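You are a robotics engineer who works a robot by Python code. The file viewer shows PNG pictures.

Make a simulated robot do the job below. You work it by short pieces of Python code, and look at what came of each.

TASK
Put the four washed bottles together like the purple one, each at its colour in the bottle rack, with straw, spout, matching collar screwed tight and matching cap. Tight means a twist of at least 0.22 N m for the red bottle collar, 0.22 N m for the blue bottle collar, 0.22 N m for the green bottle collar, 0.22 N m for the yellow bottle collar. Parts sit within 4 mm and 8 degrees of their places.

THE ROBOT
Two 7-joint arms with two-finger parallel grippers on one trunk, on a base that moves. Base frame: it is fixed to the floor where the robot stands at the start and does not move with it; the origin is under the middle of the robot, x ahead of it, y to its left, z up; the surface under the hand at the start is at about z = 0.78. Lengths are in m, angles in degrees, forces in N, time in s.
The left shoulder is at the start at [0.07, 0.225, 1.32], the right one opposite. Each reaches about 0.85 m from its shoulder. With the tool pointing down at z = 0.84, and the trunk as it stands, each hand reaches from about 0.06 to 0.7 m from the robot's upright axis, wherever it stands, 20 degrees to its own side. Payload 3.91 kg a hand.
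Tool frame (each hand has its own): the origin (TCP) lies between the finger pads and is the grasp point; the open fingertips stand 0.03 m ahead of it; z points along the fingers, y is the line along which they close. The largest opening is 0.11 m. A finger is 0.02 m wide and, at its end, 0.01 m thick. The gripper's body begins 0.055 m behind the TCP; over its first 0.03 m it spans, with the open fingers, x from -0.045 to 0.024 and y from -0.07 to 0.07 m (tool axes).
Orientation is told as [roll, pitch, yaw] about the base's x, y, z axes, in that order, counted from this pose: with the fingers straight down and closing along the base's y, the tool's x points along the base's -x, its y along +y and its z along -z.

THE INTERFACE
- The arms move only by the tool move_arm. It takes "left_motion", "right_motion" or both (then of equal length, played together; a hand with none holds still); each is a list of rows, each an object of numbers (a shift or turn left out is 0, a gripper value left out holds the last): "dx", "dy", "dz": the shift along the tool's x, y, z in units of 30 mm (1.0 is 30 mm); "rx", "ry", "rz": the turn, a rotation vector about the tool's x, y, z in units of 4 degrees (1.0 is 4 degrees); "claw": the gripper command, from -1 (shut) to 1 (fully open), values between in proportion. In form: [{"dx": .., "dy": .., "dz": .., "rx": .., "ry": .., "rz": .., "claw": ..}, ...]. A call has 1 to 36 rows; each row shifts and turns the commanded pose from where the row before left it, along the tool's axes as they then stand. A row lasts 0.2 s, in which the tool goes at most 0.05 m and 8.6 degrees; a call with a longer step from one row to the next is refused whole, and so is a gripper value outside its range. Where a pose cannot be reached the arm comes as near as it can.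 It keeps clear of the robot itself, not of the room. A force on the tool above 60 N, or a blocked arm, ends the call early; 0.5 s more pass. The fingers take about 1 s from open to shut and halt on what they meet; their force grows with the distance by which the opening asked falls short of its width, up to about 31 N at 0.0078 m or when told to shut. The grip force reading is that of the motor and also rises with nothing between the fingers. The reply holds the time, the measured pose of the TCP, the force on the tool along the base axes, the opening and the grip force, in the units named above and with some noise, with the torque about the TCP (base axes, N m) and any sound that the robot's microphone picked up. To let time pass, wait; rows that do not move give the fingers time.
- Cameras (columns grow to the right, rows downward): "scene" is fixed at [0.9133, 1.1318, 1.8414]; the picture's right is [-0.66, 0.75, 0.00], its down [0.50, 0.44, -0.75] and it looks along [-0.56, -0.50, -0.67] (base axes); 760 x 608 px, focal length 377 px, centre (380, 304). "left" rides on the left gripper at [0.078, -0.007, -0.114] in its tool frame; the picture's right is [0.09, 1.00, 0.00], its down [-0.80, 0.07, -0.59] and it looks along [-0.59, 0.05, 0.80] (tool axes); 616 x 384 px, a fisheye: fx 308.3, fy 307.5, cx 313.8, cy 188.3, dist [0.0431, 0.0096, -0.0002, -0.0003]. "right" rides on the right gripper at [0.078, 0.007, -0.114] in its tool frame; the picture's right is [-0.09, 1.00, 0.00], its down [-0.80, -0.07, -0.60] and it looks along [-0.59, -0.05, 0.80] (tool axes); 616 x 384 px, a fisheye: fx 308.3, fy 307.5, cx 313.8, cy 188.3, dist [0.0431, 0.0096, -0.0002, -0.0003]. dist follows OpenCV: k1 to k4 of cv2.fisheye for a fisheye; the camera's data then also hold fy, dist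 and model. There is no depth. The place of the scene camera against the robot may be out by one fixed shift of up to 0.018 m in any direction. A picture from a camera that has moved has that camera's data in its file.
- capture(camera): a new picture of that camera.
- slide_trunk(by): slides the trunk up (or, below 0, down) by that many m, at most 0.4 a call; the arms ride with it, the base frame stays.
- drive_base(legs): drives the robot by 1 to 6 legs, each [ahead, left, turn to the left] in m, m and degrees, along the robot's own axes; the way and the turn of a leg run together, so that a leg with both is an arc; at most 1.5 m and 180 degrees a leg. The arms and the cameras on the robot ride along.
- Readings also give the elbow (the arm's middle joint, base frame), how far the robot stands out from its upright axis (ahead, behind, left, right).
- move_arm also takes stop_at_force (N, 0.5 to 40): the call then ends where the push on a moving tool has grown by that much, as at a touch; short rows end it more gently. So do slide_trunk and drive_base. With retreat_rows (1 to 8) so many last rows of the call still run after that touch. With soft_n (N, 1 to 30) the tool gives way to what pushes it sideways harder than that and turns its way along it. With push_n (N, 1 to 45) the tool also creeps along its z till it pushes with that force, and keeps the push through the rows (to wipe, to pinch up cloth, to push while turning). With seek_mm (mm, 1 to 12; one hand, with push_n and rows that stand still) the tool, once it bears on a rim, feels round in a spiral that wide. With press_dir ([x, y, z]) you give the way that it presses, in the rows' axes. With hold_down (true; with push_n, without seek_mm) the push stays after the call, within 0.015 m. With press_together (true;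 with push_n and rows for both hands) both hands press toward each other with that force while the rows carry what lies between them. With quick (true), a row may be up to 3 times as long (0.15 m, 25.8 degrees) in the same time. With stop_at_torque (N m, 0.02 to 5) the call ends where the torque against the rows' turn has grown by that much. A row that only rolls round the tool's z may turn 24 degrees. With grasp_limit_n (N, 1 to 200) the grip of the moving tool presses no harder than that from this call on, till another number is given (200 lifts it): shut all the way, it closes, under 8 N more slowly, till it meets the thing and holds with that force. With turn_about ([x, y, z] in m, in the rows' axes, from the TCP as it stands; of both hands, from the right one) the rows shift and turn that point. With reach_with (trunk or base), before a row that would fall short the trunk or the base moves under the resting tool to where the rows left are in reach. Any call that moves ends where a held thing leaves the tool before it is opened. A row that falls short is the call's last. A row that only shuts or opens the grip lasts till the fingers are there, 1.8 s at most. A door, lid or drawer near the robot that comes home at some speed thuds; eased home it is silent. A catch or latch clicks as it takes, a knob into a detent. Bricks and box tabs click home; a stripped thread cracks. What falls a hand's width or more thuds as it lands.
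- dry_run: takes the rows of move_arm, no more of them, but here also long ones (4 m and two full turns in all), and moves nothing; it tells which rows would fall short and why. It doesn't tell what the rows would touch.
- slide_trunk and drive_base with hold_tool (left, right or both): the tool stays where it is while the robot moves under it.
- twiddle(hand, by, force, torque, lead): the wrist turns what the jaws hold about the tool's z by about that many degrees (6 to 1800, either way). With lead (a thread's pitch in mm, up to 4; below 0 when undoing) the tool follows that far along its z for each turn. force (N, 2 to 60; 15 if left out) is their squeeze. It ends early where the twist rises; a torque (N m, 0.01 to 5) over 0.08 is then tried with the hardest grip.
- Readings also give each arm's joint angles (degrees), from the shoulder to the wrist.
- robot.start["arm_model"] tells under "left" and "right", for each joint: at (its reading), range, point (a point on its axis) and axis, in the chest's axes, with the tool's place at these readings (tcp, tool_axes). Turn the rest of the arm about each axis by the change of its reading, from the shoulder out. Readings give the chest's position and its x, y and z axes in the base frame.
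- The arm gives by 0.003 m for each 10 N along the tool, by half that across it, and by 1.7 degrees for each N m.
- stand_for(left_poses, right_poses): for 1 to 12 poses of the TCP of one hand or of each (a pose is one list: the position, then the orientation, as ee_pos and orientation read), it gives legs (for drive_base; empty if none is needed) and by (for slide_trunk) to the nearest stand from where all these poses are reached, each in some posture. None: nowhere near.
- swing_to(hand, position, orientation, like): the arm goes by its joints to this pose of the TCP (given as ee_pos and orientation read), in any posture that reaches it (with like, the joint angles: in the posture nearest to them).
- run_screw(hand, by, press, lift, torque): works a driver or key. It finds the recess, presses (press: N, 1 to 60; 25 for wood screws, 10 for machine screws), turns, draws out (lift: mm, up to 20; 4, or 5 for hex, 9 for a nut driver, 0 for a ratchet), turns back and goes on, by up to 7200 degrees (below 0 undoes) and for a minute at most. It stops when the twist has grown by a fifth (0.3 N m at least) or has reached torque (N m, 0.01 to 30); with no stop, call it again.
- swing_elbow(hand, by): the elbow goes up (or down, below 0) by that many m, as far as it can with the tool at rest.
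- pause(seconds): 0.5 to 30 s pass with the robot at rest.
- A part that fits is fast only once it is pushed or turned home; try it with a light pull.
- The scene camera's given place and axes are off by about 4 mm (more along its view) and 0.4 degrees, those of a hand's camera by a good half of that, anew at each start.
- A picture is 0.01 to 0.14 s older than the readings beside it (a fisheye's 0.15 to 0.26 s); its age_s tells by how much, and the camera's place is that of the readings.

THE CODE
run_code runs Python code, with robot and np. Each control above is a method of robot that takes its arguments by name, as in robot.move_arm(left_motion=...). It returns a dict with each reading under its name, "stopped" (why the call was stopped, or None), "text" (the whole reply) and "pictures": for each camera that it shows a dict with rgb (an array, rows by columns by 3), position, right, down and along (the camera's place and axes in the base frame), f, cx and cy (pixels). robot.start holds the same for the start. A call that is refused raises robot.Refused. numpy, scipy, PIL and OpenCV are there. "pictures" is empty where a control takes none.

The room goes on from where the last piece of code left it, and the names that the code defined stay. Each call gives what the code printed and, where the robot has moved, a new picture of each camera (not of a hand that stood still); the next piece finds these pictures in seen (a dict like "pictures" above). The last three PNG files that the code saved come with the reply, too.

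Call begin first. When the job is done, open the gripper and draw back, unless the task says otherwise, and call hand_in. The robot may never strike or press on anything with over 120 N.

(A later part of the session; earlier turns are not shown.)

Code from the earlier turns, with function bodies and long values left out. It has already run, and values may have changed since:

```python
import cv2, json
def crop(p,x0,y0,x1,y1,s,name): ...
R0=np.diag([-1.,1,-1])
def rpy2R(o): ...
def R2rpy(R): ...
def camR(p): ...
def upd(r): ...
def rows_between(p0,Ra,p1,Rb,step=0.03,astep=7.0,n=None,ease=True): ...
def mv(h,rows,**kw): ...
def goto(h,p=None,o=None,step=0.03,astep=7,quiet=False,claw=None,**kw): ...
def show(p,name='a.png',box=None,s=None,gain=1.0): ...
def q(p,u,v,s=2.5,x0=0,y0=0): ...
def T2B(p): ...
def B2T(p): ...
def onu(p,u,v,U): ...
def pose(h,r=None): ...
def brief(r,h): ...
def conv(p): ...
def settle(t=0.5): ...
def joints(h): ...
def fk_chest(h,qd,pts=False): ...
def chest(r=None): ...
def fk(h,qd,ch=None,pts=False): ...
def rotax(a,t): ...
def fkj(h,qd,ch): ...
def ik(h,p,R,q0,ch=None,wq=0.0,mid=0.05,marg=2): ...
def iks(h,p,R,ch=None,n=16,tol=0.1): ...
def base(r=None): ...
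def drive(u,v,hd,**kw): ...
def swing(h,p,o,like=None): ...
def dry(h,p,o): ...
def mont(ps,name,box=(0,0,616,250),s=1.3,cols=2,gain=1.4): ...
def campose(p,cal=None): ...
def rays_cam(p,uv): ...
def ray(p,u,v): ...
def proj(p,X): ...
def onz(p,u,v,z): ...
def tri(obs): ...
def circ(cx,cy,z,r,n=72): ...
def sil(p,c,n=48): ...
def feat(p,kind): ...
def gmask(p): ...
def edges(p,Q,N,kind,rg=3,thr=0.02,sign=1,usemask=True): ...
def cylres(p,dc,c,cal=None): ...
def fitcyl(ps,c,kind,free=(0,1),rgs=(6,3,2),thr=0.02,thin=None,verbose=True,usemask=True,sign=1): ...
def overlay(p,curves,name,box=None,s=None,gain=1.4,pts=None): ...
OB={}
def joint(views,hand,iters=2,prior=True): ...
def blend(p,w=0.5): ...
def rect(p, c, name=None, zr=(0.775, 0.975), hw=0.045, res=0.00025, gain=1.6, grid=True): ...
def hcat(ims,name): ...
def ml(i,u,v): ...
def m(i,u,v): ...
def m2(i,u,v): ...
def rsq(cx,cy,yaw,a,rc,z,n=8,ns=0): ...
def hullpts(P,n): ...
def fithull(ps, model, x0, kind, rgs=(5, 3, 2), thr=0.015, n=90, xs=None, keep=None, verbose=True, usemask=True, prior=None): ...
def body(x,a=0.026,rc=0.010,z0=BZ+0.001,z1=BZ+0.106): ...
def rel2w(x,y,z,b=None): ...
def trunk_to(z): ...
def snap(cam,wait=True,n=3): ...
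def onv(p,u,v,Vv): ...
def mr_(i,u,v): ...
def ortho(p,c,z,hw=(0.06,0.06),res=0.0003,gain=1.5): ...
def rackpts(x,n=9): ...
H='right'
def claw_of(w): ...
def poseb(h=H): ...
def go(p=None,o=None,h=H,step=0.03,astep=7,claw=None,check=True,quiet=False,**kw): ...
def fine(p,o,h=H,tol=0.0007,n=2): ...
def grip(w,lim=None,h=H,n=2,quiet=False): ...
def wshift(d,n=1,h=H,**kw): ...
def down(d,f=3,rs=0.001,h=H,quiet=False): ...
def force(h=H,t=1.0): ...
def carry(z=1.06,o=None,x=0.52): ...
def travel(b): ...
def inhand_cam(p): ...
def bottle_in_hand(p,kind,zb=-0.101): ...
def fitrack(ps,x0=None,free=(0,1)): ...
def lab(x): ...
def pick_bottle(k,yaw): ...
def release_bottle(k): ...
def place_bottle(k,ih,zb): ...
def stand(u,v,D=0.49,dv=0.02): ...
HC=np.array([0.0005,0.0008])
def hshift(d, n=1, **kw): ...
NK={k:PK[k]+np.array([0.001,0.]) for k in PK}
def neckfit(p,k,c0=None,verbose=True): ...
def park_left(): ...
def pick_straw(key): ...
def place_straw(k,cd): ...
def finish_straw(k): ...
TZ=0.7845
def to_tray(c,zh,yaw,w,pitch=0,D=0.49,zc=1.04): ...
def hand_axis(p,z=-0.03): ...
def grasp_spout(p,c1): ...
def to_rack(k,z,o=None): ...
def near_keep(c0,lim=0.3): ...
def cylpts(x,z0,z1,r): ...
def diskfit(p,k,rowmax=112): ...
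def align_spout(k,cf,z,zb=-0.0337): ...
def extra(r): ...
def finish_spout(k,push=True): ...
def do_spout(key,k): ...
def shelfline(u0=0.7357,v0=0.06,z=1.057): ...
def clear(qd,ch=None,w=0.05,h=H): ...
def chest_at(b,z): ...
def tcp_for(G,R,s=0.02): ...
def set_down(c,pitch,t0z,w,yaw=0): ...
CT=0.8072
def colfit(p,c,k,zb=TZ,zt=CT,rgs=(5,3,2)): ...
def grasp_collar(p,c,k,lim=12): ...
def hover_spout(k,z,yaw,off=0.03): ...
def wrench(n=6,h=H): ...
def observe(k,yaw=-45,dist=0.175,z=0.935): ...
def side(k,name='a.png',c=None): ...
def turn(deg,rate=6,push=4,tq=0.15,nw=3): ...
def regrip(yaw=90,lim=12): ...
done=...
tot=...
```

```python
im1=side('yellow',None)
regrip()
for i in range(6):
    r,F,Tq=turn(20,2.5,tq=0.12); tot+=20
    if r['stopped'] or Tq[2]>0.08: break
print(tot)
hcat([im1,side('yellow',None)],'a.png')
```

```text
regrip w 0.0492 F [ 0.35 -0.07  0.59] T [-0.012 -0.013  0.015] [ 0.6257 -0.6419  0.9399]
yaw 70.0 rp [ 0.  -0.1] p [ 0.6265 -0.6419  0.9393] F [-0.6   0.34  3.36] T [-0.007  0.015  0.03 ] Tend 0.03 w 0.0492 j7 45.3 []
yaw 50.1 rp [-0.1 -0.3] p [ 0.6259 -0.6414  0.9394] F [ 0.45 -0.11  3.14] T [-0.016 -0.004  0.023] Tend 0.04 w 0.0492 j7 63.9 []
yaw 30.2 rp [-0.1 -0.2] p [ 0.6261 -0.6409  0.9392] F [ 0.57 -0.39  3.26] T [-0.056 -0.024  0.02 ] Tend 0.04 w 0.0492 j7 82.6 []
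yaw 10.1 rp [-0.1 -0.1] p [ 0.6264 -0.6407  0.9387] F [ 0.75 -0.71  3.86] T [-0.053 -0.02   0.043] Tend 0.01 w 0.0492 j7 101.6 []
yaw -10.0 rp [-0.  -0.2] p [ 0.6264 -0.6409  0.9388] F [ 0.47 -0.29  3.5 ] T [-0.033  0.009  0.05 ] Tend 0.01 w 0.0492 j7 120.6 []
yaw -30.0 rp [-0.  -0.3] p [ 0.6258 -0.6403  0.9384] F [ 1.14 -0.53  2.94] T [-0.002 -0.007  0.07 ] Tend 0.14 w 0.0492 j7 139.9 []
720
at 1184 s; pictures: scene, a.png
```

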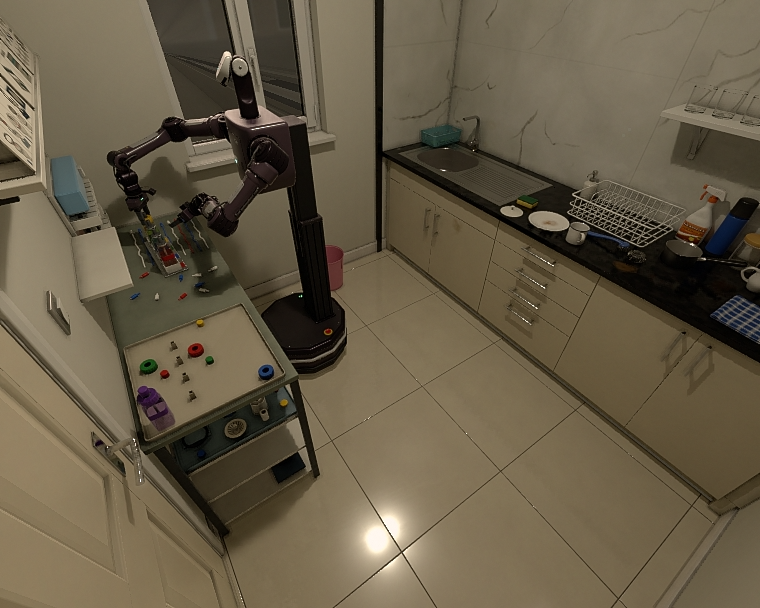

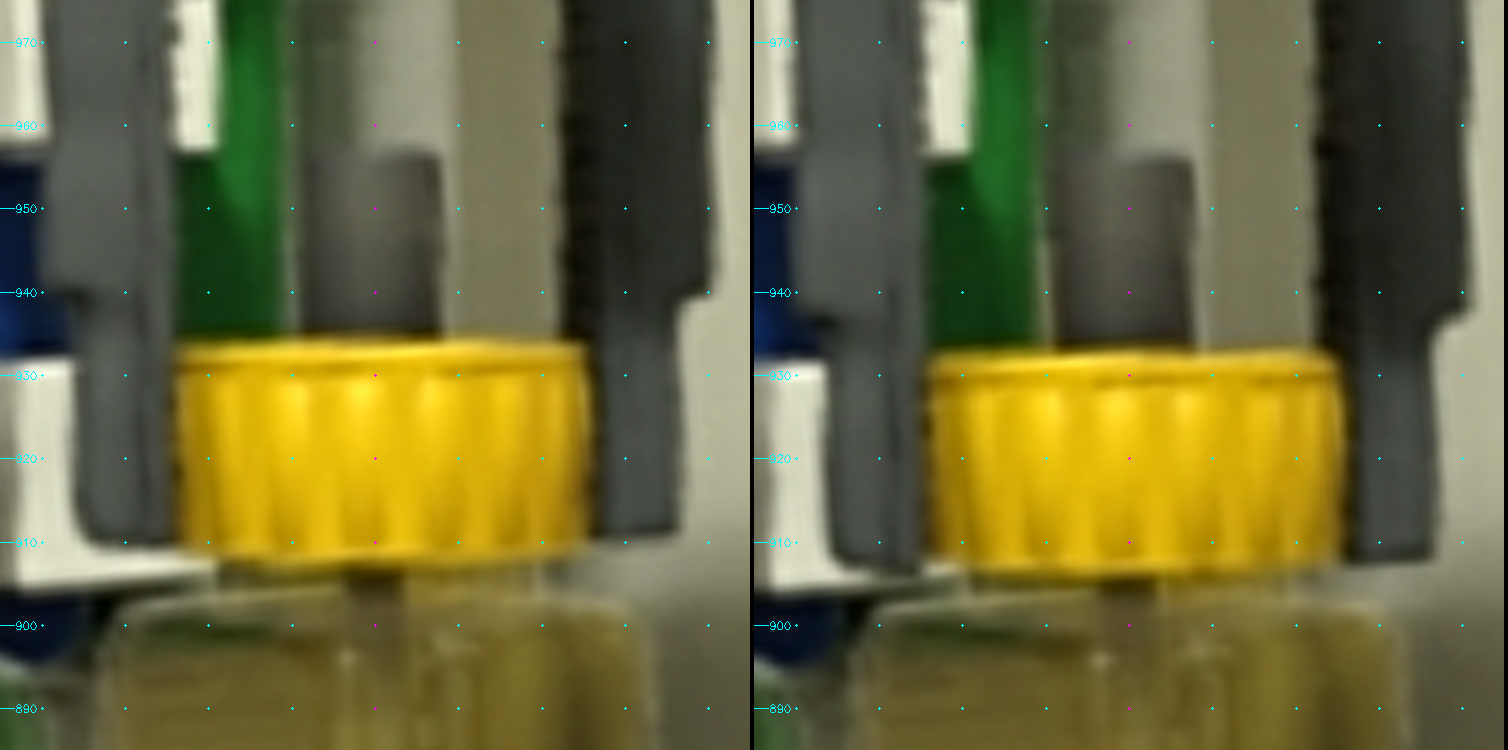

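```python
def regrip(yaw=90,lim=12,z=None):
    F=force(t=0.5); wshift([F[0]*0.00015,F[1]*0.00015,F[2]*0.0003])
    grip(0.060,quiet=True); t,R=poseb(); d=yaw-R2rpy(R)[2]; n=int(np.ceil(abs(d)/12)); dz=0 if z is None else (t[2]-z)
    r=upd(robot.move_arm(right_motion=[dict(rz=float(-d/n/4),dz=float(dz/n/0.03))]*n,stop_at_force=6)); assert not r['stopped'],r['stopped']
    settle(); r=grip(0,lim,quiet=True); F,Tq=wrench(2); print('regrip w',r['right_grip_width'],'F',F,'T',Tq,poseb()[0])
    if np.hypot(*F[:2])>1.5: wshift([F[0]*0.00015,F[1]*0.00015,0])
regrip(60,15,0.942)
for i in range(14):
    r,F,Tq=turn(4,1.0,push=3,tq=0.2,nw=3)
    if r['stopped'] or Tq[2]>0.25 or B2T(r['right_torque'])[2]>0.32: break
```

```text
regrip w 0.0481 F [ 0.56 -0.03  0.39] T [-0.033 -0.055  0.025] [ 0.6266 -0.6413  0.9419]
yaw 56.2 rp [-0.2 -0. ] p [ 0.6267 -0.6409  0.9422] F [-0.12 -0.09  3.54] T [-0.008  0.005  0.093] Tend 0.18 w 0.0481 j7 60.1 []
yaw 52.1 rp [-0.2  0. ] p [ 0.6254 -0.6411  0.9418] F [ 0.26 -0.79  2.75] T [-0.048  0.026  0.073] Tend 0.14 w 0.0481 j7 64.0 []
yaw 48.3 rp [-0.1  0. ] p [ 0.6261 -0.6417  0.9417] F [-0.71  0.44  2.83] T [-0.001  0.003  0.087] Tend 0.20 w 0.0481 j7 67.3 []
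yaw 44.1 rp [-0.2 -0.1] p [ 0.6259 -0.6411  0.9421] F [ 0.83 -0.78  2.72] T [-0.048 -0.04   0.11 ] Tend 0.29 w 0.0481 j7 71.4 []
yaw 43.2 rp [-0.1 -0. ] p [ 0.6261 -0.6409  0.9415] F [-0.39  0.39  0.55] T [-0.008 -0.009 -0.01 ] Tend 0.04 w 0.0481 j7 72.2 ['stopped in row 3 (right hand): the torque grew by the amount asked; the commanded pose is now the measured one']
at 1211 s; pictures: scene, right
```

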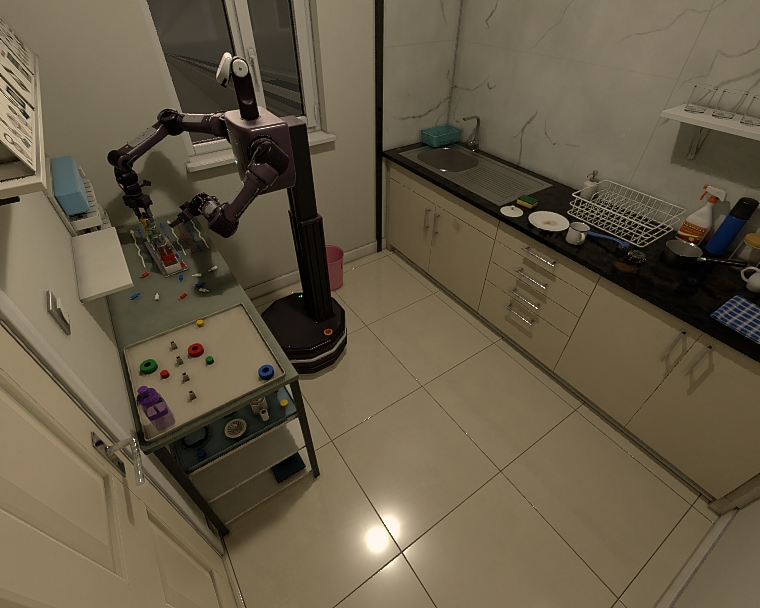

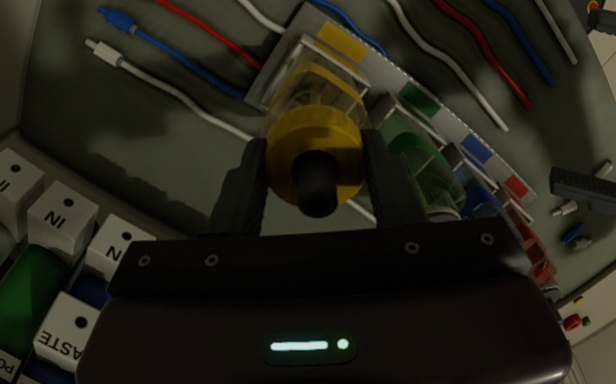

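```python
for i in range(2):
    r,F,Tq=turn(3,1.0,push=3,tq=0.38-max(0,Tq[2]),nw=3)
    if r['stopped'] or B2T(r['right_torque'])[2]>0.33: break
```

```text
yaw 40.4 rp [-0.1  0. ] p [ 0.6259 -0.6411  0.9415] F [-0.78  0.86  3.32] T [ 0.002 -0.006  0.127] Tend 0.32 w 0.0481 j7 74.6 []
yaw 39.0 rp [-0.2 -0. ] p [ 0.6253 -0.6407  0.9415] F [ 0.53 -0.41  0.49] T [-0.024 -0.04   0.027] Tend 0.03 w 0.0481 j7 76.1 ['stopped in row 3 (right hand): the torque grew by the amount asked; the commanded pose is now the measured one']
at 1217 s; pictures: scene, right
```

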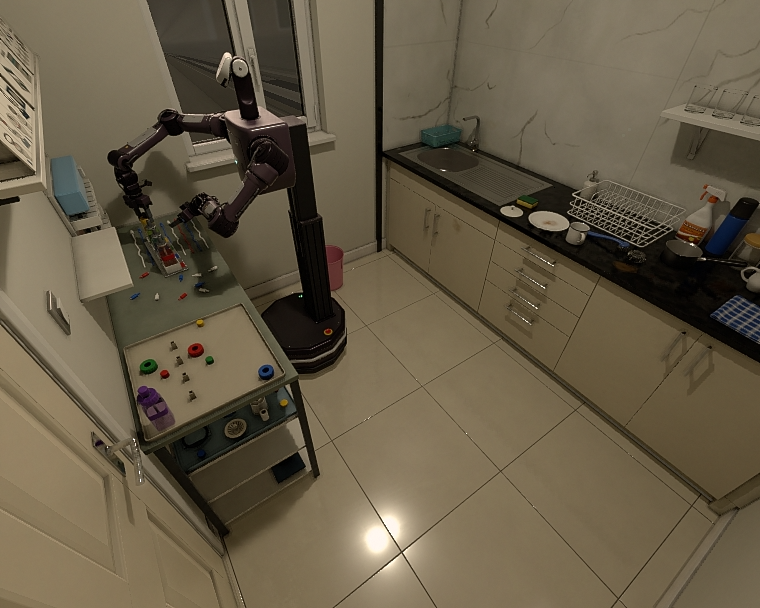

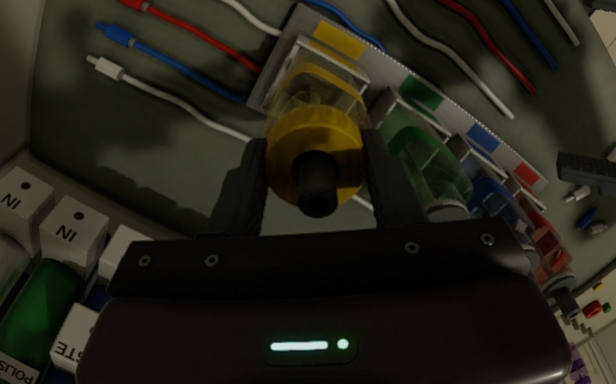

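```python
def leave_collar():
    grip(0.062,quiet=True); r=wshift([0,0,0.07],7,stop_at_force=6); assert not r['stopped']
leave_collar(); im1=side('yellow',None); park_left()
def fetch_collar(k,c):
    to_tray(c,0.86,10,0.07)
    p=snap(H); c1,ch=colfit(p,c,k); assert np.abs(c1[:2]-c[:2]).max()<0.005
    return grasp_collar(p,(c1+ch)/2 if np.abs(c1-ch)[:2].max()<0.0015 else c1,k)
k='blue'
cc,zt,im=fetch_collar(k,OB['col_'+k]); hcat([im1,im],'a.png'); print(cc,zt)
```

```text
left [61.4, 77.3, -111.6, 139.2, 23.1, -42.5, 62.8]
base [-0.084   0.7006 -0.6   ] stop None t 1239.4
[86.8, 29.5, -123.2, 67.0, -56.3, 10.0, 120.9]
blue [0.4763 0.4418 0.7855 0.8062 0.0248] n 42 med|r| 0.23
dark [0.4756 0.4414 0.8072 0.8072 0.0114] n 34 med|r| 0.22
Traceback (most recent call last):
  File "code80", line 10, in <module>
    cc,zt,im=fetch_collar(k,OB['col_'+k]); hcat([im1,im],'a.png'); print(cc,zt)
             ~~~~~~~~~~~~^^^^^^^^^^^^^^^^
  File "code80", line 8, in fetch_collar
    return grasp_collar(p,(c1+ch)/2 if np.abs(c1-ch)[:2].max()<0.0015 else c1,k)
  File "code69", line 5, in grasp_collar
    r=wshift([0,0,0.8175-p['tcp'][2]],12,stop_at_force=4); assert not r['stopped']
                                                                  ^^^^^^^^^^^^^^^^
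AssertionError
at 1250 s; pictures: scene, right, left
```

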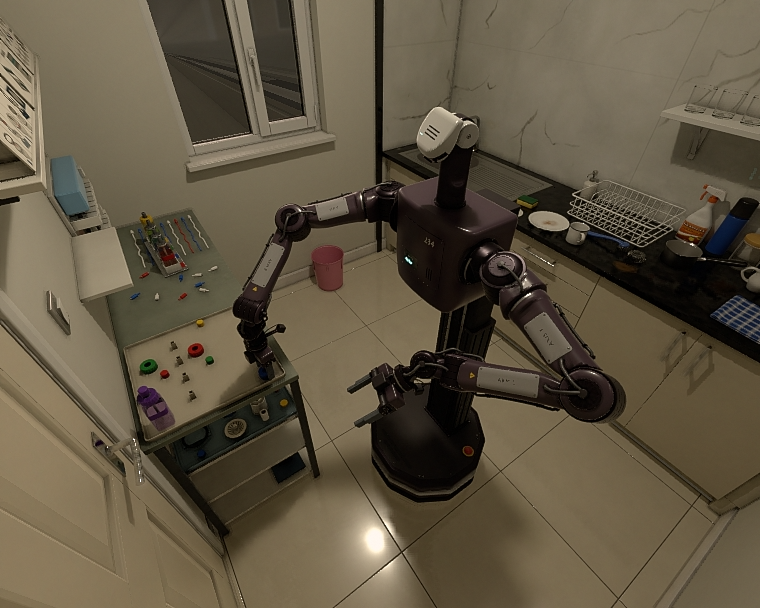

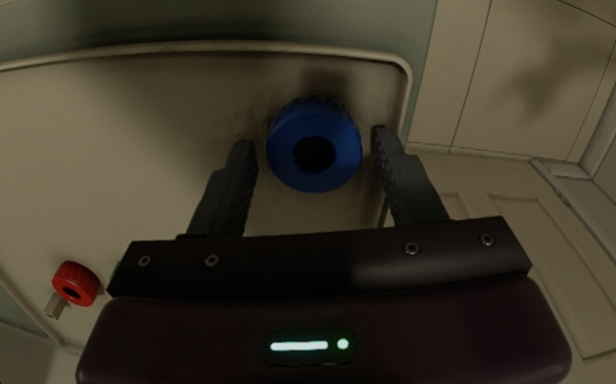

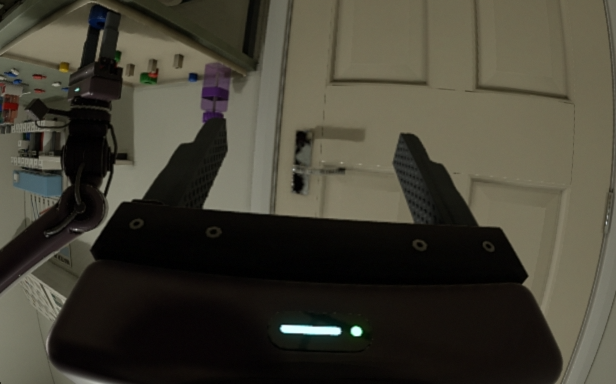

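```python
t,R=poseb(); print(t,force())
wshift([0,0,0.03],4); p=snap(H)
c1,ch=colfit(p,OB['col_blue'],'blue')
im=ortho(p,c1,0.795,(0.07,0.07),0.0002,1.8)
for a_ in range(0,700,50):
    for b_ in range(0,700,50): cv2.circle(im,(a_,b_),1,(0,255,255),-1)
for yaw,col in((55,(255,0,255)),):
    e1=np.array([np.cos(np.radians(yaw)),np.sin(np.radians(yaw))]); e2=np.array([-e1[1],e1[0]])
    for sg in(-1,1):
        P=np.array([x*e1+sg*y*e2 for x,y in((-.01,.029),(.01,.029),(.01,.041),(-.01,.041))]); cv2.polylines(im,[np.c_[350-P[:,1]/.0002,350-P[:,0]/.0002].astype(np.int32)],True,col,1)
hcat([im,im1],'a.png')
```

```text
[0.4757 0.441  0.8298] [-0.0243  0.0145 -0.11  ]
blue [0.4747 0.4415 0.7855 0.8062 0.0248] n 41 med|r| 0.19
dark [0.4742 0.441  0.8072 0.8072 0.0115] n 46 med|r| 0.31
at 1253 s; pictures: scene, right, a.png
```

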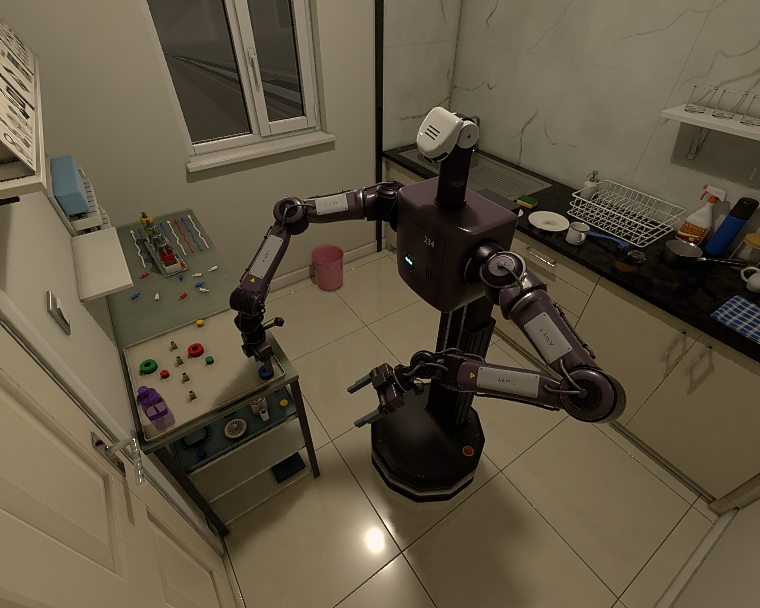

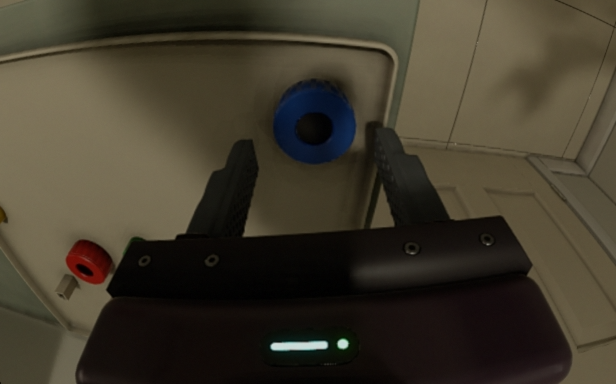

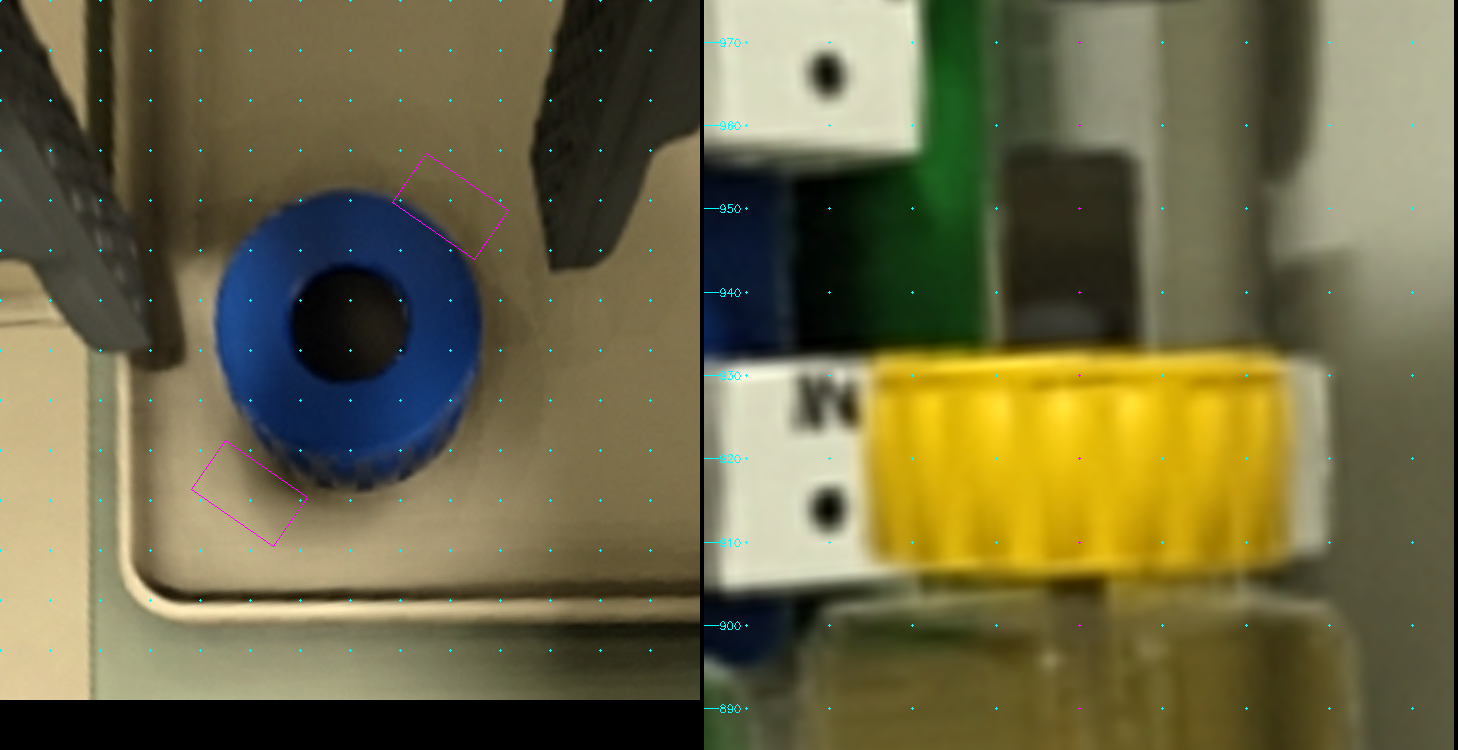

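```python
go([c1[0],c1[1],0.86],[0,0,55],quiet=True); p=snap(H); c1,ch=colfit(p,c1,'blue')
cc,zt,im=grasp_collar(p,(c1+ch)/2,'blue'); print(cc,zt)
def set_collar(k,cc,zt):
    to_rack(k,1.04); go([*NK[k],1.03],[0,0,90],quiet=True); print(joints(H),clear(joints(H)))
    p,s,e=hover_spout(k,1.008,90); assert np.abs(s-NK[k]).max()<0.004
    cp=p['tcp']+p['R']@R0@np.r_[cc,zt-0.022]; wshift([*(s-cp[:2]),0],3); t,R=poseb()
    o=R2rpy(R)
    if np.abs(o[:2]).max()>0.25: mv(H,rows_between(t,R,t,rpy2R([0,0,o[2]]))); t,R=poseb()
    r=wshift([0,0,0.968-t[2]],14,stop_at_force=4); assert not r['stopped']
    p=snap(H,n=4); a=inhand_cam(p); zs=0.9575-p['tcp'][2]
    ch,_=fitcyl([a],[*cc,zs,zs,0.0045],'dark',free=(0,1),rgs=(4,2),thr=0.006,usemask=False)
    im=overlay(a,[circ(*cc,zt,0.011,20),circ(ch[0],ch[1],zs,0.0045,12)],None,(265,120,365,215),6,gain=2.2)
    d=ch[:2]-cc-[0.0004,0]; print('spout - collar mm',d*1000)
    if 0.0004<np.abs(d).max()<0.0025: hshift([*d,0]); settle()
    r=down(0.026,3,0.001); assert r['stopped']
    for i in range(6):
        r=upd(robot.move_arm(right_motion=[{}]*8,push_n=4)); F,Tq=wrench(3); t,R=poseb(); print(F,Tq,t,'top',round(t[2]+zt,4),extra(r))
        if np.hypot(*F[:2])<0.7 and t[2]+zt<0.940: break
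        if np.hypot(*F[:2])>0.4: wshift([*(F[:2]/np.hypot(*F[:2])*0.0006),0])
    return t[2]+zt,im
top,im2=set_collar('blue',cc,zt); hcat([im,im2],'a.png')
```

```text
blue [0.4749 0.4415 0.7855 0.8062 0.0248] n 41 med|r| 0.41
dark [0.4743 0.4404 0.8072 0.8072 0.0113] n 23 med|r| 0.14
level [ 0.2682 -0.0927 54.9536]
[0.4762 0.4407 0.8182]
blue [ 0.0009  0.0011 -0.0327 -0.012   0.0248] n 37 med|r| 0.58
dark [ 0.0005  0.0017 -0.011  -0.011   0.0112] n 41 med|r| 0.42
t=1265.2 right p=[0.4746 0.4413 0.8182] o=[-0.  -0.3 54.8] F=[0.1 0.2 0.9] T=[ 0.02 -0.   -0.03] w=0.0493 gf=11.1 stop=None
blue [ 0.0004  0.0006 -0.0327 -0.012   0.0248] n 28 med|r| 0.25
no edges
[-0.0016  0.0008] -0.011029306595059407
base [ 0.0648 -0.2209 -0.5   ] stop None t 1278.1
[112.3, 34.8, -126.9, 86.1, -67.5, 19.3, 48.8] {'shelf': 0.056, 'purifier': 0.094}
dark [ 0.6137 -0.4605  0.9575  0.9575  0.0045] n 38 med|r| 0.15
dark [-0.0025 -0.0001 -0.01   -0.01    0.0045] n 48 med|r| 0.14
spout - collar mm [-1.3102 -0.9331]
t=1294.6 right p=[ 0.6134 -0.4584  0.948 ] o=[-0.1 -0.1 89.9] F=[ 0.2 -0.7 -0.7] T=[-0.02  0.05 -0.01] w=0.0493 gf=11.7 stop=stopped in row 21 (right hand): the force on the tool changed by as much as was asked; the commanded pose now lies on the row's line, as far along as the tool got
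[-1.25 -1.68  4.06] [-0.13   0.094  0.023] [ 0.6144 -0.4585  0.9485] top 0.9375 []
[-0.38 -0.98  3.35] [-0.059  0.071 -0.02 ] [ 0.6143 -0.4588  0.9484] top 0.9374 []
[-0.73 -0.81  3.44] [0.001 0.093 0.02 ] [ 0.614  -0.4593  0.9485] top 0.9375 []
[-0.85 -0.63  3.39] [-0.003  0.037 -0.017] [ 0.614  -0.4601  0.9505] top 0.9395 []
[0.28 0.06 3.11] [ 0.044  0.045 -0.023] [ 0.6137 -0.4605  0.9505] top 0.9395 []
at 1315 s; pictures: scene, right, left, a.png
```

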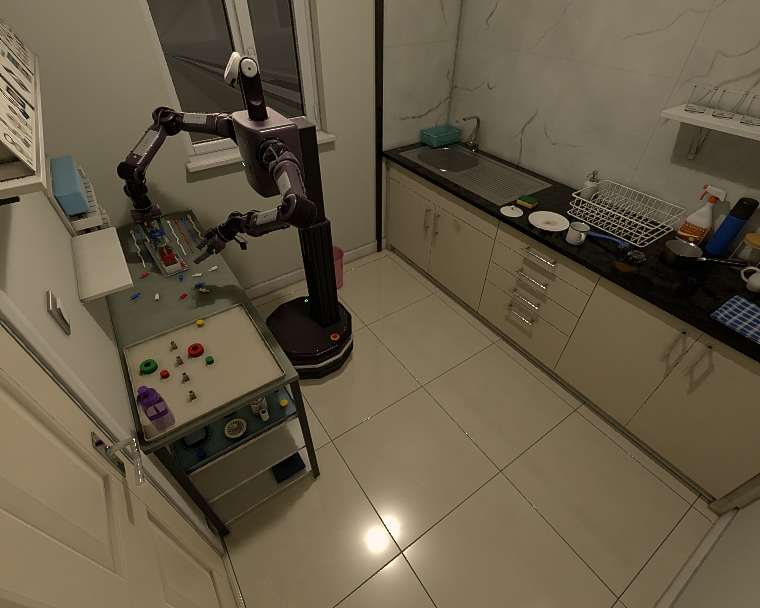

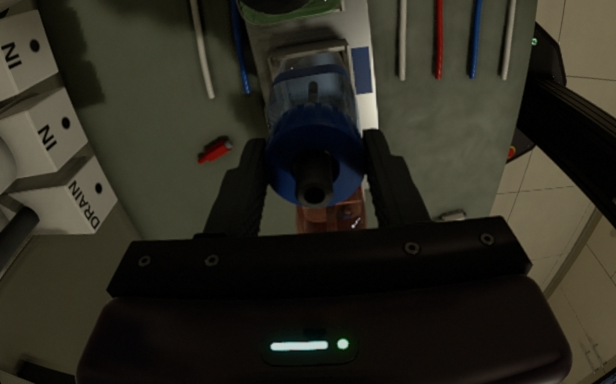

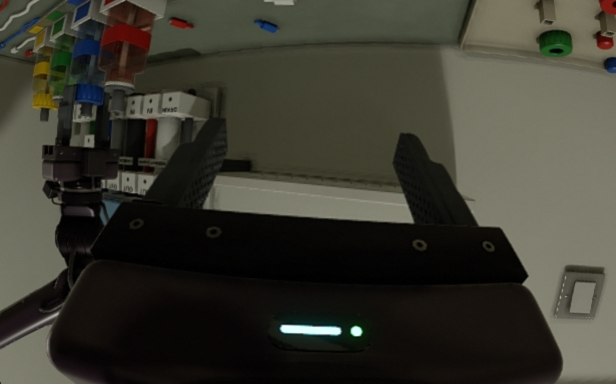

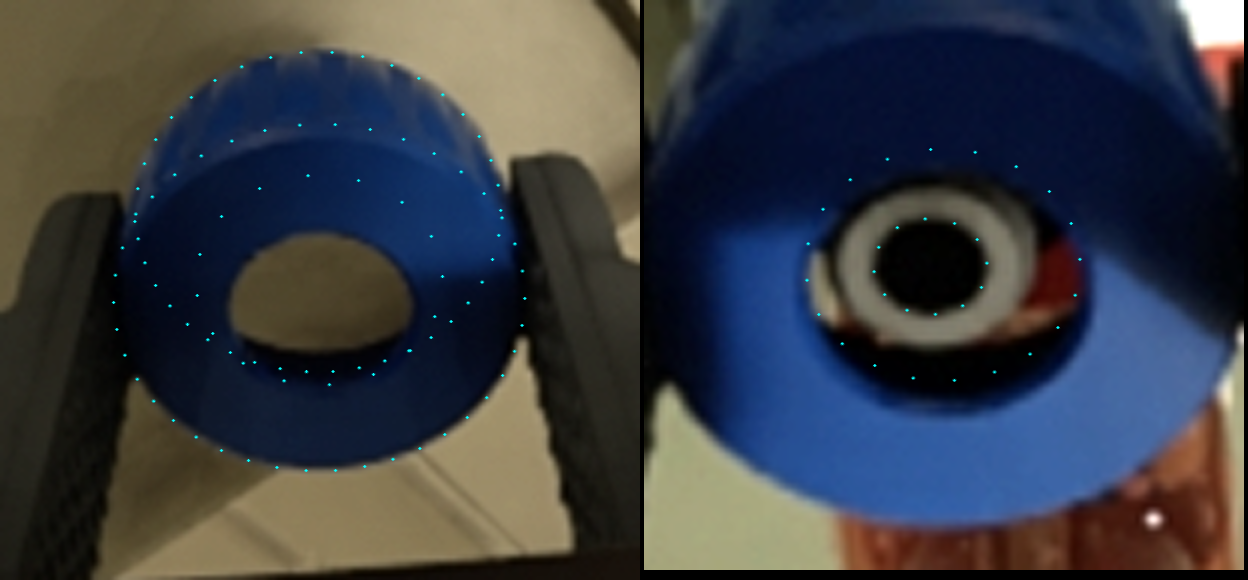

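```python
wshift([0,0,0.001]); observe('blue')
r=upd(robot.move_arm(right_motion=[{}]*8,push_n=4)); print(wrench(3),poseb()[0])
side('blue')
```

```text
(array([-0.34,  1.42,  4.31]), array([ 0.07 ,  0.007, -0.013])) [ 0.6146 -0.462   0.9478]
at 1326 s; pictures: scene, left, a.png
```

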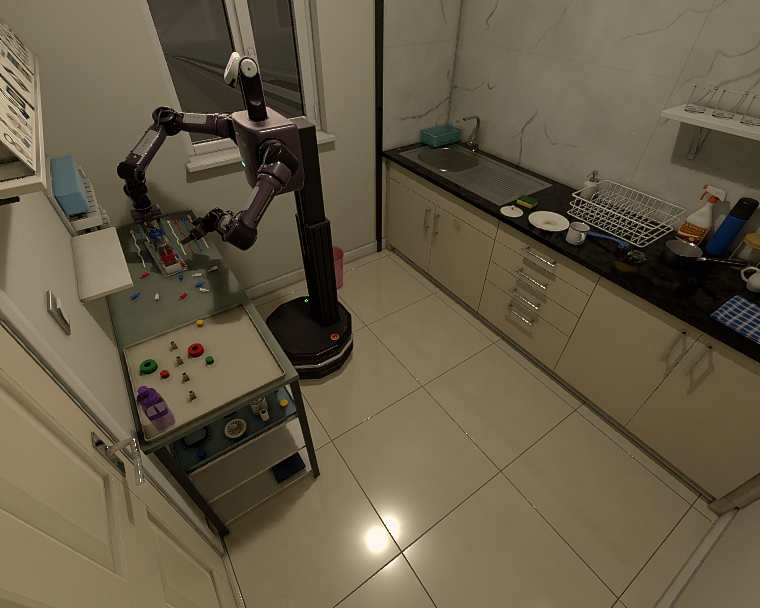

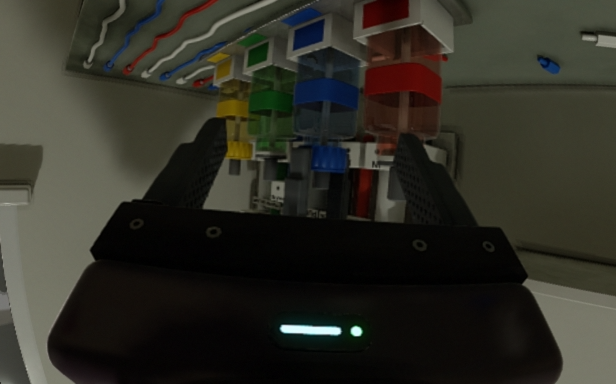

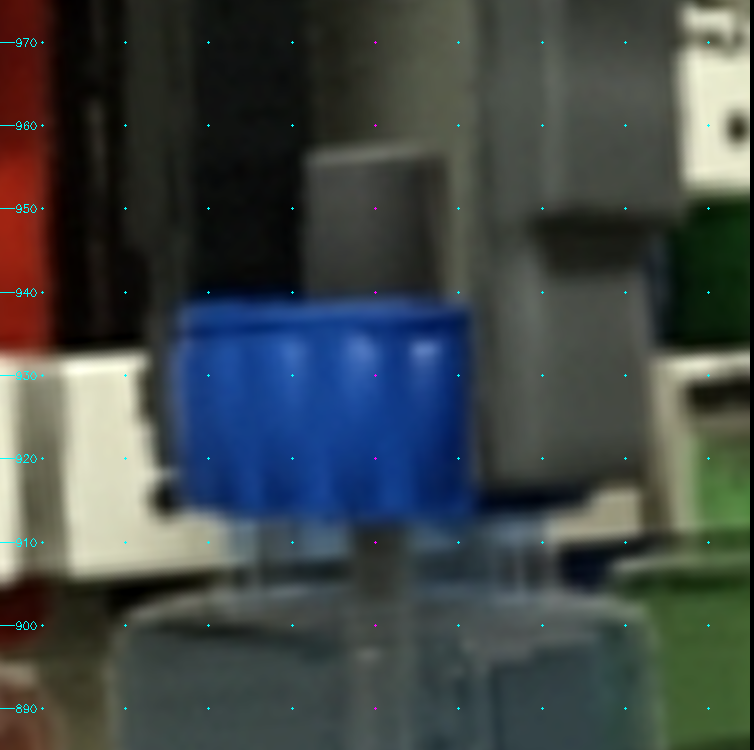

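```python
def run_down(z0,tot=0):
    for s_ in range(8):
        if s_>0 or tot>0: regrip(90,12,z0-0.003*tot/360)
        for i in range(3):
            y0=R2rpy(pose(H)[1])[2]
            r,F,Tq=turn(40,4 if tot<600 else 2.5,tq=0.12,nw=2); tot+=y0-R2rpy(pose(H)[1])[2]
            if r['stopped'] or (Tq[2]>0.075 and B2T(r['right_torque'])[2]>0.1): print('total',tot); return tot
            if np.hypot(*F[:2])>1.2: wshift([F[0]*0.0003,F[1]*0.0003,0])
    print('total',tot); return tot
def tighten(z,lim=0.38):
    regrip(60,15,z); Tq=[0,0,0]
    for i in range(16):
        r,F,Tq=turn(4,1.0,push=3,tq=round(lim-max(0,Tq[2]),3),nw=3)
        if r['stopped'] or B2T(r['right_torque'])[2]>lim-0.01: return True
    return False
wshift([-0.0002,0.0008,0])
tot=run_down(0.948); side('blue')
```

```text
yaw 50.1 rp [ 0.1 -0.6] p [ 0.6139 -0.4625  0.9472] F [-0.14  1.33  4.85] T [0.034 0.029 0.06 ] Tend 0.03 w 0.0493 j7 82.9 []
yaw 9.9 rp [ 0.  -0.2] p [ 0.6132 -0.4608  0.9484] F [ 0.65 -0.89  5.4 ] T [-0.093 -0.039  0.02 ] Tend 0.03 w 0.0493 j7 120.6 []
yaw -30.0 rp [ 0.2 -0.1] p [ 0.6129 -0.4619  0.948 ] F [ 0.79 -0.23  4.83] T [-0.081  0.036  0.03 ] Tend 0.05 w 0.0493 j7 158.3 []
regrip w 0.0492 F [-0.55  0.16  0.07] T [-0.024 -0.006  0.015] [ 0.614  -0.4609  0.9468]
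yaw 50.2 rp [-0.1  0.2] p [ 0.614  -0.4605  0.9466] F [-1.03 -0.66  4.31] T [-0.021  0.041  0.025] Tend 0.06 w 0.0492 j7 82.0 []
yaw 10.0 rp [-0.1 -0.1] p [ 0.6139 -0.4613  0.9461] F [ 1.01 -0.77  3.57] T [-0.042 -0.037  0.02 ] Tend 0.03 w 0.0492 j7 119.7 []
yaw -29.7 rp [-0.  -0.1] p [ 0.6147 -0.461   0.946 ] F [ 1.28 -1.28  3.07] T [-0.002 -0.073  0.04 ] Tend 0.04 w 0.0492 j7 157.9 []
regrip w 0.0495 F [-0.53 -0.06 -0.29] T [0.02  0.083 0.015] [ 0.6142 -0.4609  0.9458]
yaw 50.0 rp [0.1 0. ] p [ 0.6144 -0.4611  0.9451] F [-0.16 -0.83  2.31] T [-0.057 -0.081  0.045] Tend 0.04 w 0.0495 j7 81.9 []
yaw 9.9 rp [-0.2 -0.1] p [ 0.6149 -0.4606  0.9445] F [-0.45 -0.5   4.76] T [-0.115 -0.034  0.055] Tend 0.02 w 0.0495 j7 119.5 []
yaw -30.3 rp [ 0.  -0.1] p [ 0.6136 -0.4611  0.9444] F [-0.4  -0.75  3.17] T [-0.205  0.015  0.035] Tend 0.06 w 0.0495 j7 157.5 []
regrip w 0.0494 F [-0.31  0.12 -0.08] T [0.004 0.047 0.   ] [ 0.6154 -0.4617  0.9445]
yaw 50.0 rp [0. 0.] p [ 0.6135 -0.4621  0.9442] F [-0.72 -0.8   5.04] T [-0.064 -0.032  0.025] Tend 0.05 w 0.0494 j7 81.3 []
yaw 10.1 rp [-0.2  0. ] p [ 0.6146 -0.4624  0.9438] F [-0.92  0.1   3.27] T [-0.056  0.017  0.03 ] Tend 0.04 w 0.0494 j7 118.6 []
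yaw -30.1 rp [-0.1  0.1] p [ 0.6145 -0.4618  0.9431] F [-1.65 -0.16  3.03] T [-0.123  0.057  0.055] Tend 0.03 w 0.0494 j7 156.4 []
regrip w 0.0492 F [-0.36  0.1   0.3 ] T [-0.025 -0.001  0.005] [ 0.6147 -0.462   0.9425]
yaw 49.9 rp [ 0.2 -0.2] p [ 0.6134 -0.462   0.9423] F [-1.08  0.6   4.27] T [-0.005  0.019  0.035] Tend 0.02 w 0.0492 j7 81.4 []
yaw 10.2 rp [0.1 0.2] p [ 0.6137 -0.4618  0.942 ] F [-1.43  0.02  4.28] T [-0.052  0.023 -0.005] Tend -0.01 w 0.0492 j7 118.5 []
yaw -30.0 rp [0.  0.1] p [ 0.6132 -0.4617  0.9418] F [-0.9   0.6   4.99] T [-0.029 -0.028  0.01 ] Tend 0.01 w 0.0492 j7 156.8 []
regrip w 0.0496 F [ 0.27 -0.55  0.03] T [-0.014 -0.045  0.01 ] [ 0.6129 -0.462   0.9424]
yaw 50.3 rp [ 0.1 -0. ] p [ 0.613  -0.4623  0.942 ] F [-0.91 -0.66  4.43] T [0.025 0.001 0.02 ] Tend 0.04 w 0.0496 j7 80.1 []
yaw 10.2 rp [0.1 0.1] p [ 0.6132 -0.4619  0.9408] F [-1.01 -0.24  3.32] T [-0.058  0.006  0.055] Tend 0.02 w 0.0496 j7 117.5 []
yaw -29.8 rp [ 0. -0.] p [ 0.6129 -0.4608  0.9408] F [-0.16  0.85  4.89] T [-0.035 -0.004  0.035] Tend 0.13 w 0.0496 j7 155.3 []
regrip w 0.0494 F [1.06 0.25 0.38] T [ 0.027 -0.107  0.015] [ 0.6126 -0.4621  0.943 ]
yaw 87.6 rp [-0.1 -0.2] p [ 0.6127 -0.4621  0.9428] F [-0.63 -0.11  0.22] T [-0.011  0.085  0.01 ] Tend -0.03 w 0.0494 j7 45.6 ['stopped in row 3 (right hand): the torque grew by the amount asked; the commanded pose is now the measured one']
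total 722.5000000000001
at 1459 s; pictures: scene, right, a.png
```

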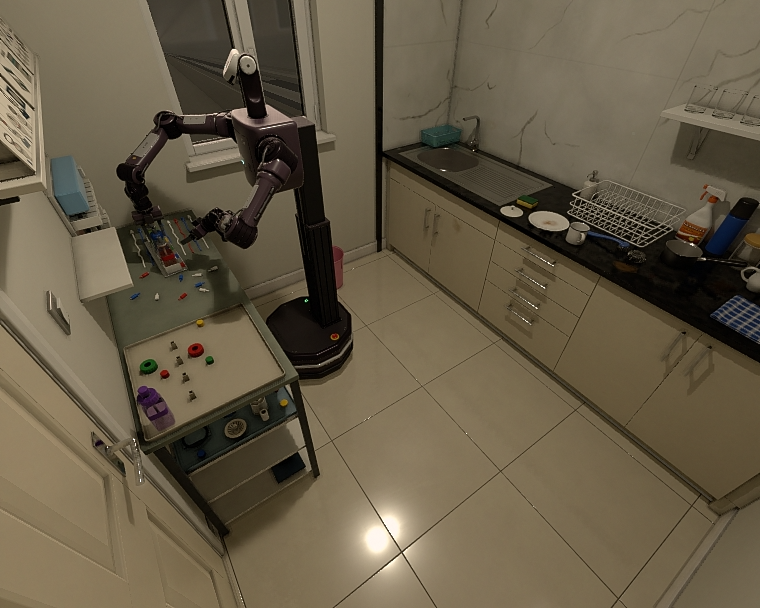

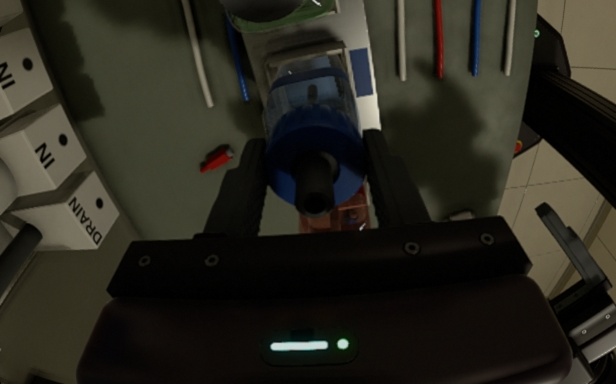

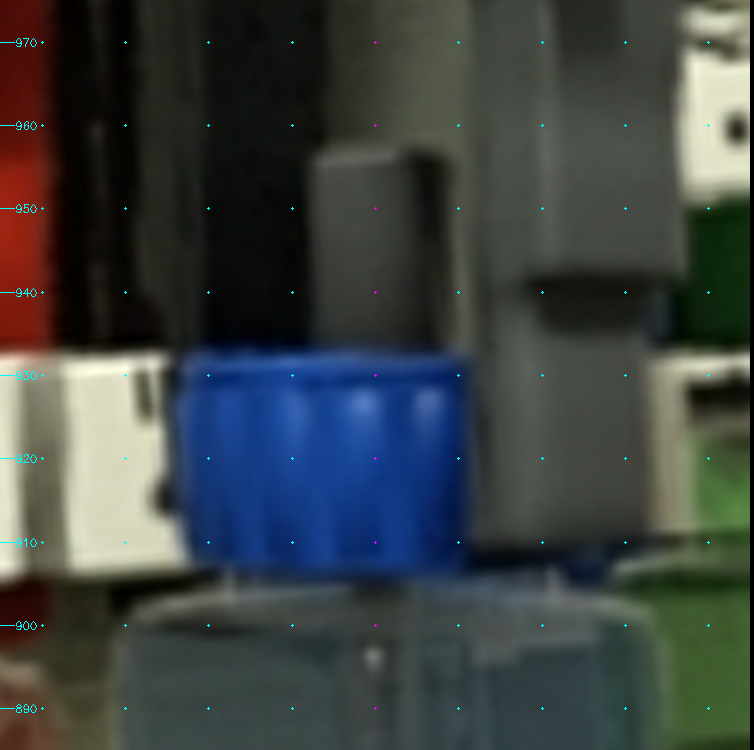

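```python
print(tighten(0.943))
leave_collar(); im1=side('blue',None); park_left()
def grasp_collar(p,c,k,lim=12):
    d=np.array(c[:2])-hand_axis(p)[:2]
    grip(0.062,quiet=True); settle(); wshift([*d,0]); settle()
    r=wshift([0,0,0.8175-p['tcp'][2]],12,stop_at_force=4); assert not r['stopped']
    t,R=poseb(); o=R2rpy(R)
    if np.abs(o[:2]).max()>0.25: mv(H,rows_between(t,R,t,rpy2R([0,0,o[2]])))
    p=snap(H); a=inhand_cam(p); zt=CT-p['tcp'][2]; print(p['tcp'])
    c1,_=fitcyl([a],[0,0,TZ-p['tcp'][2]+.001,zt-.001,0.0248],k,rgs=(5,3,2))
    d=c1[:2]-HC; assert np.abs(d).max()<0.004
    hshift([*d,0]); settle()
    r=grip(0,lim); assert 0.046<r['right_grip_width']<0.053
    r=wshift([0,0,0.04],5); p=snap(H,n=4); a=inhand_cam(p)
    c1,_=fitcyl([a],[*HC,zt-(CT-TZ)+.001,zt-.001,0.0248],k,rgs=(3,2))
    return c1[:2],zt,overlay(a,[circ(c1[0],c1[1],zt,0.025,40),circ(c1[0],c1[1],zt-(CT-TZ),0.025,40),circ(c1[0],c1[1],zt,0.011,16)],None,(235,90,395,235),4,gain=1.5)
k='red'
cc,zt,im=fetch_collar(k,OB['col_'+k]); print(cc,zt)
top,im2=set_collar(k,cc,zt); hcat([im1,im,im2],'a.png')
```

```text
regrip w 0.0493 F [-0.07 -0.16  0.16] T [ 0.005  0.063 -0.035] [ 0.611  -0.462   0.9421]
yaw 56.2 rp [-0.1 -0.6] p [ 0.6122 -0.4621  0.9421] F [1.45 0.12 2.49] T [ 0.007 -0.07   0.083] Tend 0.10 w 0.0493 j7 74.6 []
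yaw 52.3 rp [-0.1 -0.5] p [ 0.612 -0.462  0.942] F [ 1.38 -1.04  2.79] T [-0.057 -0.021  0.08 ] Tend 0.16 w 0.0493 j7 78.3 []
yaw 48.2 rp [-0.1 -0.5] p [ 0.6118 -0.4618  0.942 ] F [ 1.14 -0.91  2.87] T [-0.023  0.008  0.12 ] Tend 0.24 w 0.0493 j7 82.1 []
yaw 44.5 rp [-0.1 -0.6] p [ 0.6115 -0.4626  0.9421] F [ 1.47 -0.67  2.98] T [-0.01  -0.044  0.097] Tend 0.18 w 0.0493 j7 85.7 []
yaw 40.3 rp [ 0.  -0.6] p [ 0.6127 -0.4626  0.942 ] F [ 0.35 -0.24  3.15] T [0.017 0.042 0.123] Tend 0.30 w 0.0493 j7 89.5 []
yaw 36.4 rp [-0.1 -0.5] p [ 0.6123 -0.4618  0.9418] F [ 1.35 -0.9   2.6 ] T [-0.045 -0.025  0.18 ] Tend 0.29 w 0.0493 j7 93.3 []
yaw 32.3 rp [-0.1 -0.6] p [ 0.6117 -0.4619  0.9414] F [ 1.77 -0.72  3.26] T [-0.023 -0.019  0.147] Tend 0.28 w 0.0491 j7 97.1 []
yaw 28.3 rp [ 0.1 -0.6] p [ 0.6126 -0.4619  0.9418] F [-0.04 -0.27  2.93] T [ 0.005 -0.033  0.16 ] Tend 0.27 w 0.0491 j7 100.6 []
yaw 26.4 rp [ 0.1 -0.8] p [ 0.6124 -0.4618  0.9414] F [ 0.97 -0.6   0.55] T [-0.034 -0.07   0.04 ] Tend 0.05 w 0.049 j7 102.7 ['stopped in row 3 (right hand): the torque grew by the amount asked; the commanded pose is now the measured one']
True
left [55.9, 78.1, -105.6, 140.0, 21.9, -42.2, 62.2]
base [ 0.0513  0.4238 10.    ] stop None t 1517.0
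[88.5, 39.0, -124.6, 69.8, -55.7, 10.3, 124.4]
red [0.6482 0.2057 0.7855 0.8062 0.0248] n 48 med|r| 0.31
dark [0.6473 0.2053 0.8072 0.8072 0.0114] n 42 med|r| 0.17
[0.6482 0.2054 0.8179]
red [ 0.0014  0.0014 -0.0324 -0.0117  0.0248] n 37 med|r| 0.38
t=1531.1 right p=[0.6479 0.206  0.8189] o=[-0.   0.2 10.2] F=[1.8 0.1 1.6] T=[ 0.   -0.02 -0.02] w=0.0492 gf=10.7 stop=None
red [ 0.0007  0.0008 -0.0324 -0.0117  0.0248] n 25 med|r| 0.27
[0.0007 0.0008] -0.010660300595612737
base [ 0.061  -0.1236  0.    ] stop None t 1541.9
[113.5, 37.0, -127.4, 87.0, -68.0, 19.5, 48.0] {'shelf': 0.064}
dark [ 0.6084 -0.3709  0.9575  0.9575  0.0045] n 48 med|r| 0.22
dark [ 0.0016  0.0019 -0.0093 -0.0093  0.0045] n 48 med|r| 0.17
spout - collar mm [0.5073 1.091 ]
t=1558.2 right p=[ 0.6071 -0.3721  0.9499] o=[ 0.2  0.1 90.3] F=[-1.3  0.3  0.7] T=[-0.01  0.06  0.04] w=0.0492 gf=11.2 stop=stopped in row 19 (right hand): the force on the tool changed by as much as was asked; the commanded pose now lies on the row's line, as far along as the tool got
[-1.38  0.31  4.22] [ 0.003  0.097 -0.007] [ 0.6078 -0.3716  0.95  ] top 0.9394 []
[-1.14 -0.41  3.73] [-0.005  0.019 -0.007] [ 0.6074 -0.3715  0.9497] top 0.939 []
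[-1.24 -0.17  3.87] [-0.025  0.018  0.003] [ 0.6074 -0.3715  0.9497] top 0.939 []
[-0.55 -0.11  3.8 ] [-0.014 -0.     0.023] [ 0.6071 -0.3715  0.9496] top 0.9389 []
at 1575 s; pictures: scene, right, left
```

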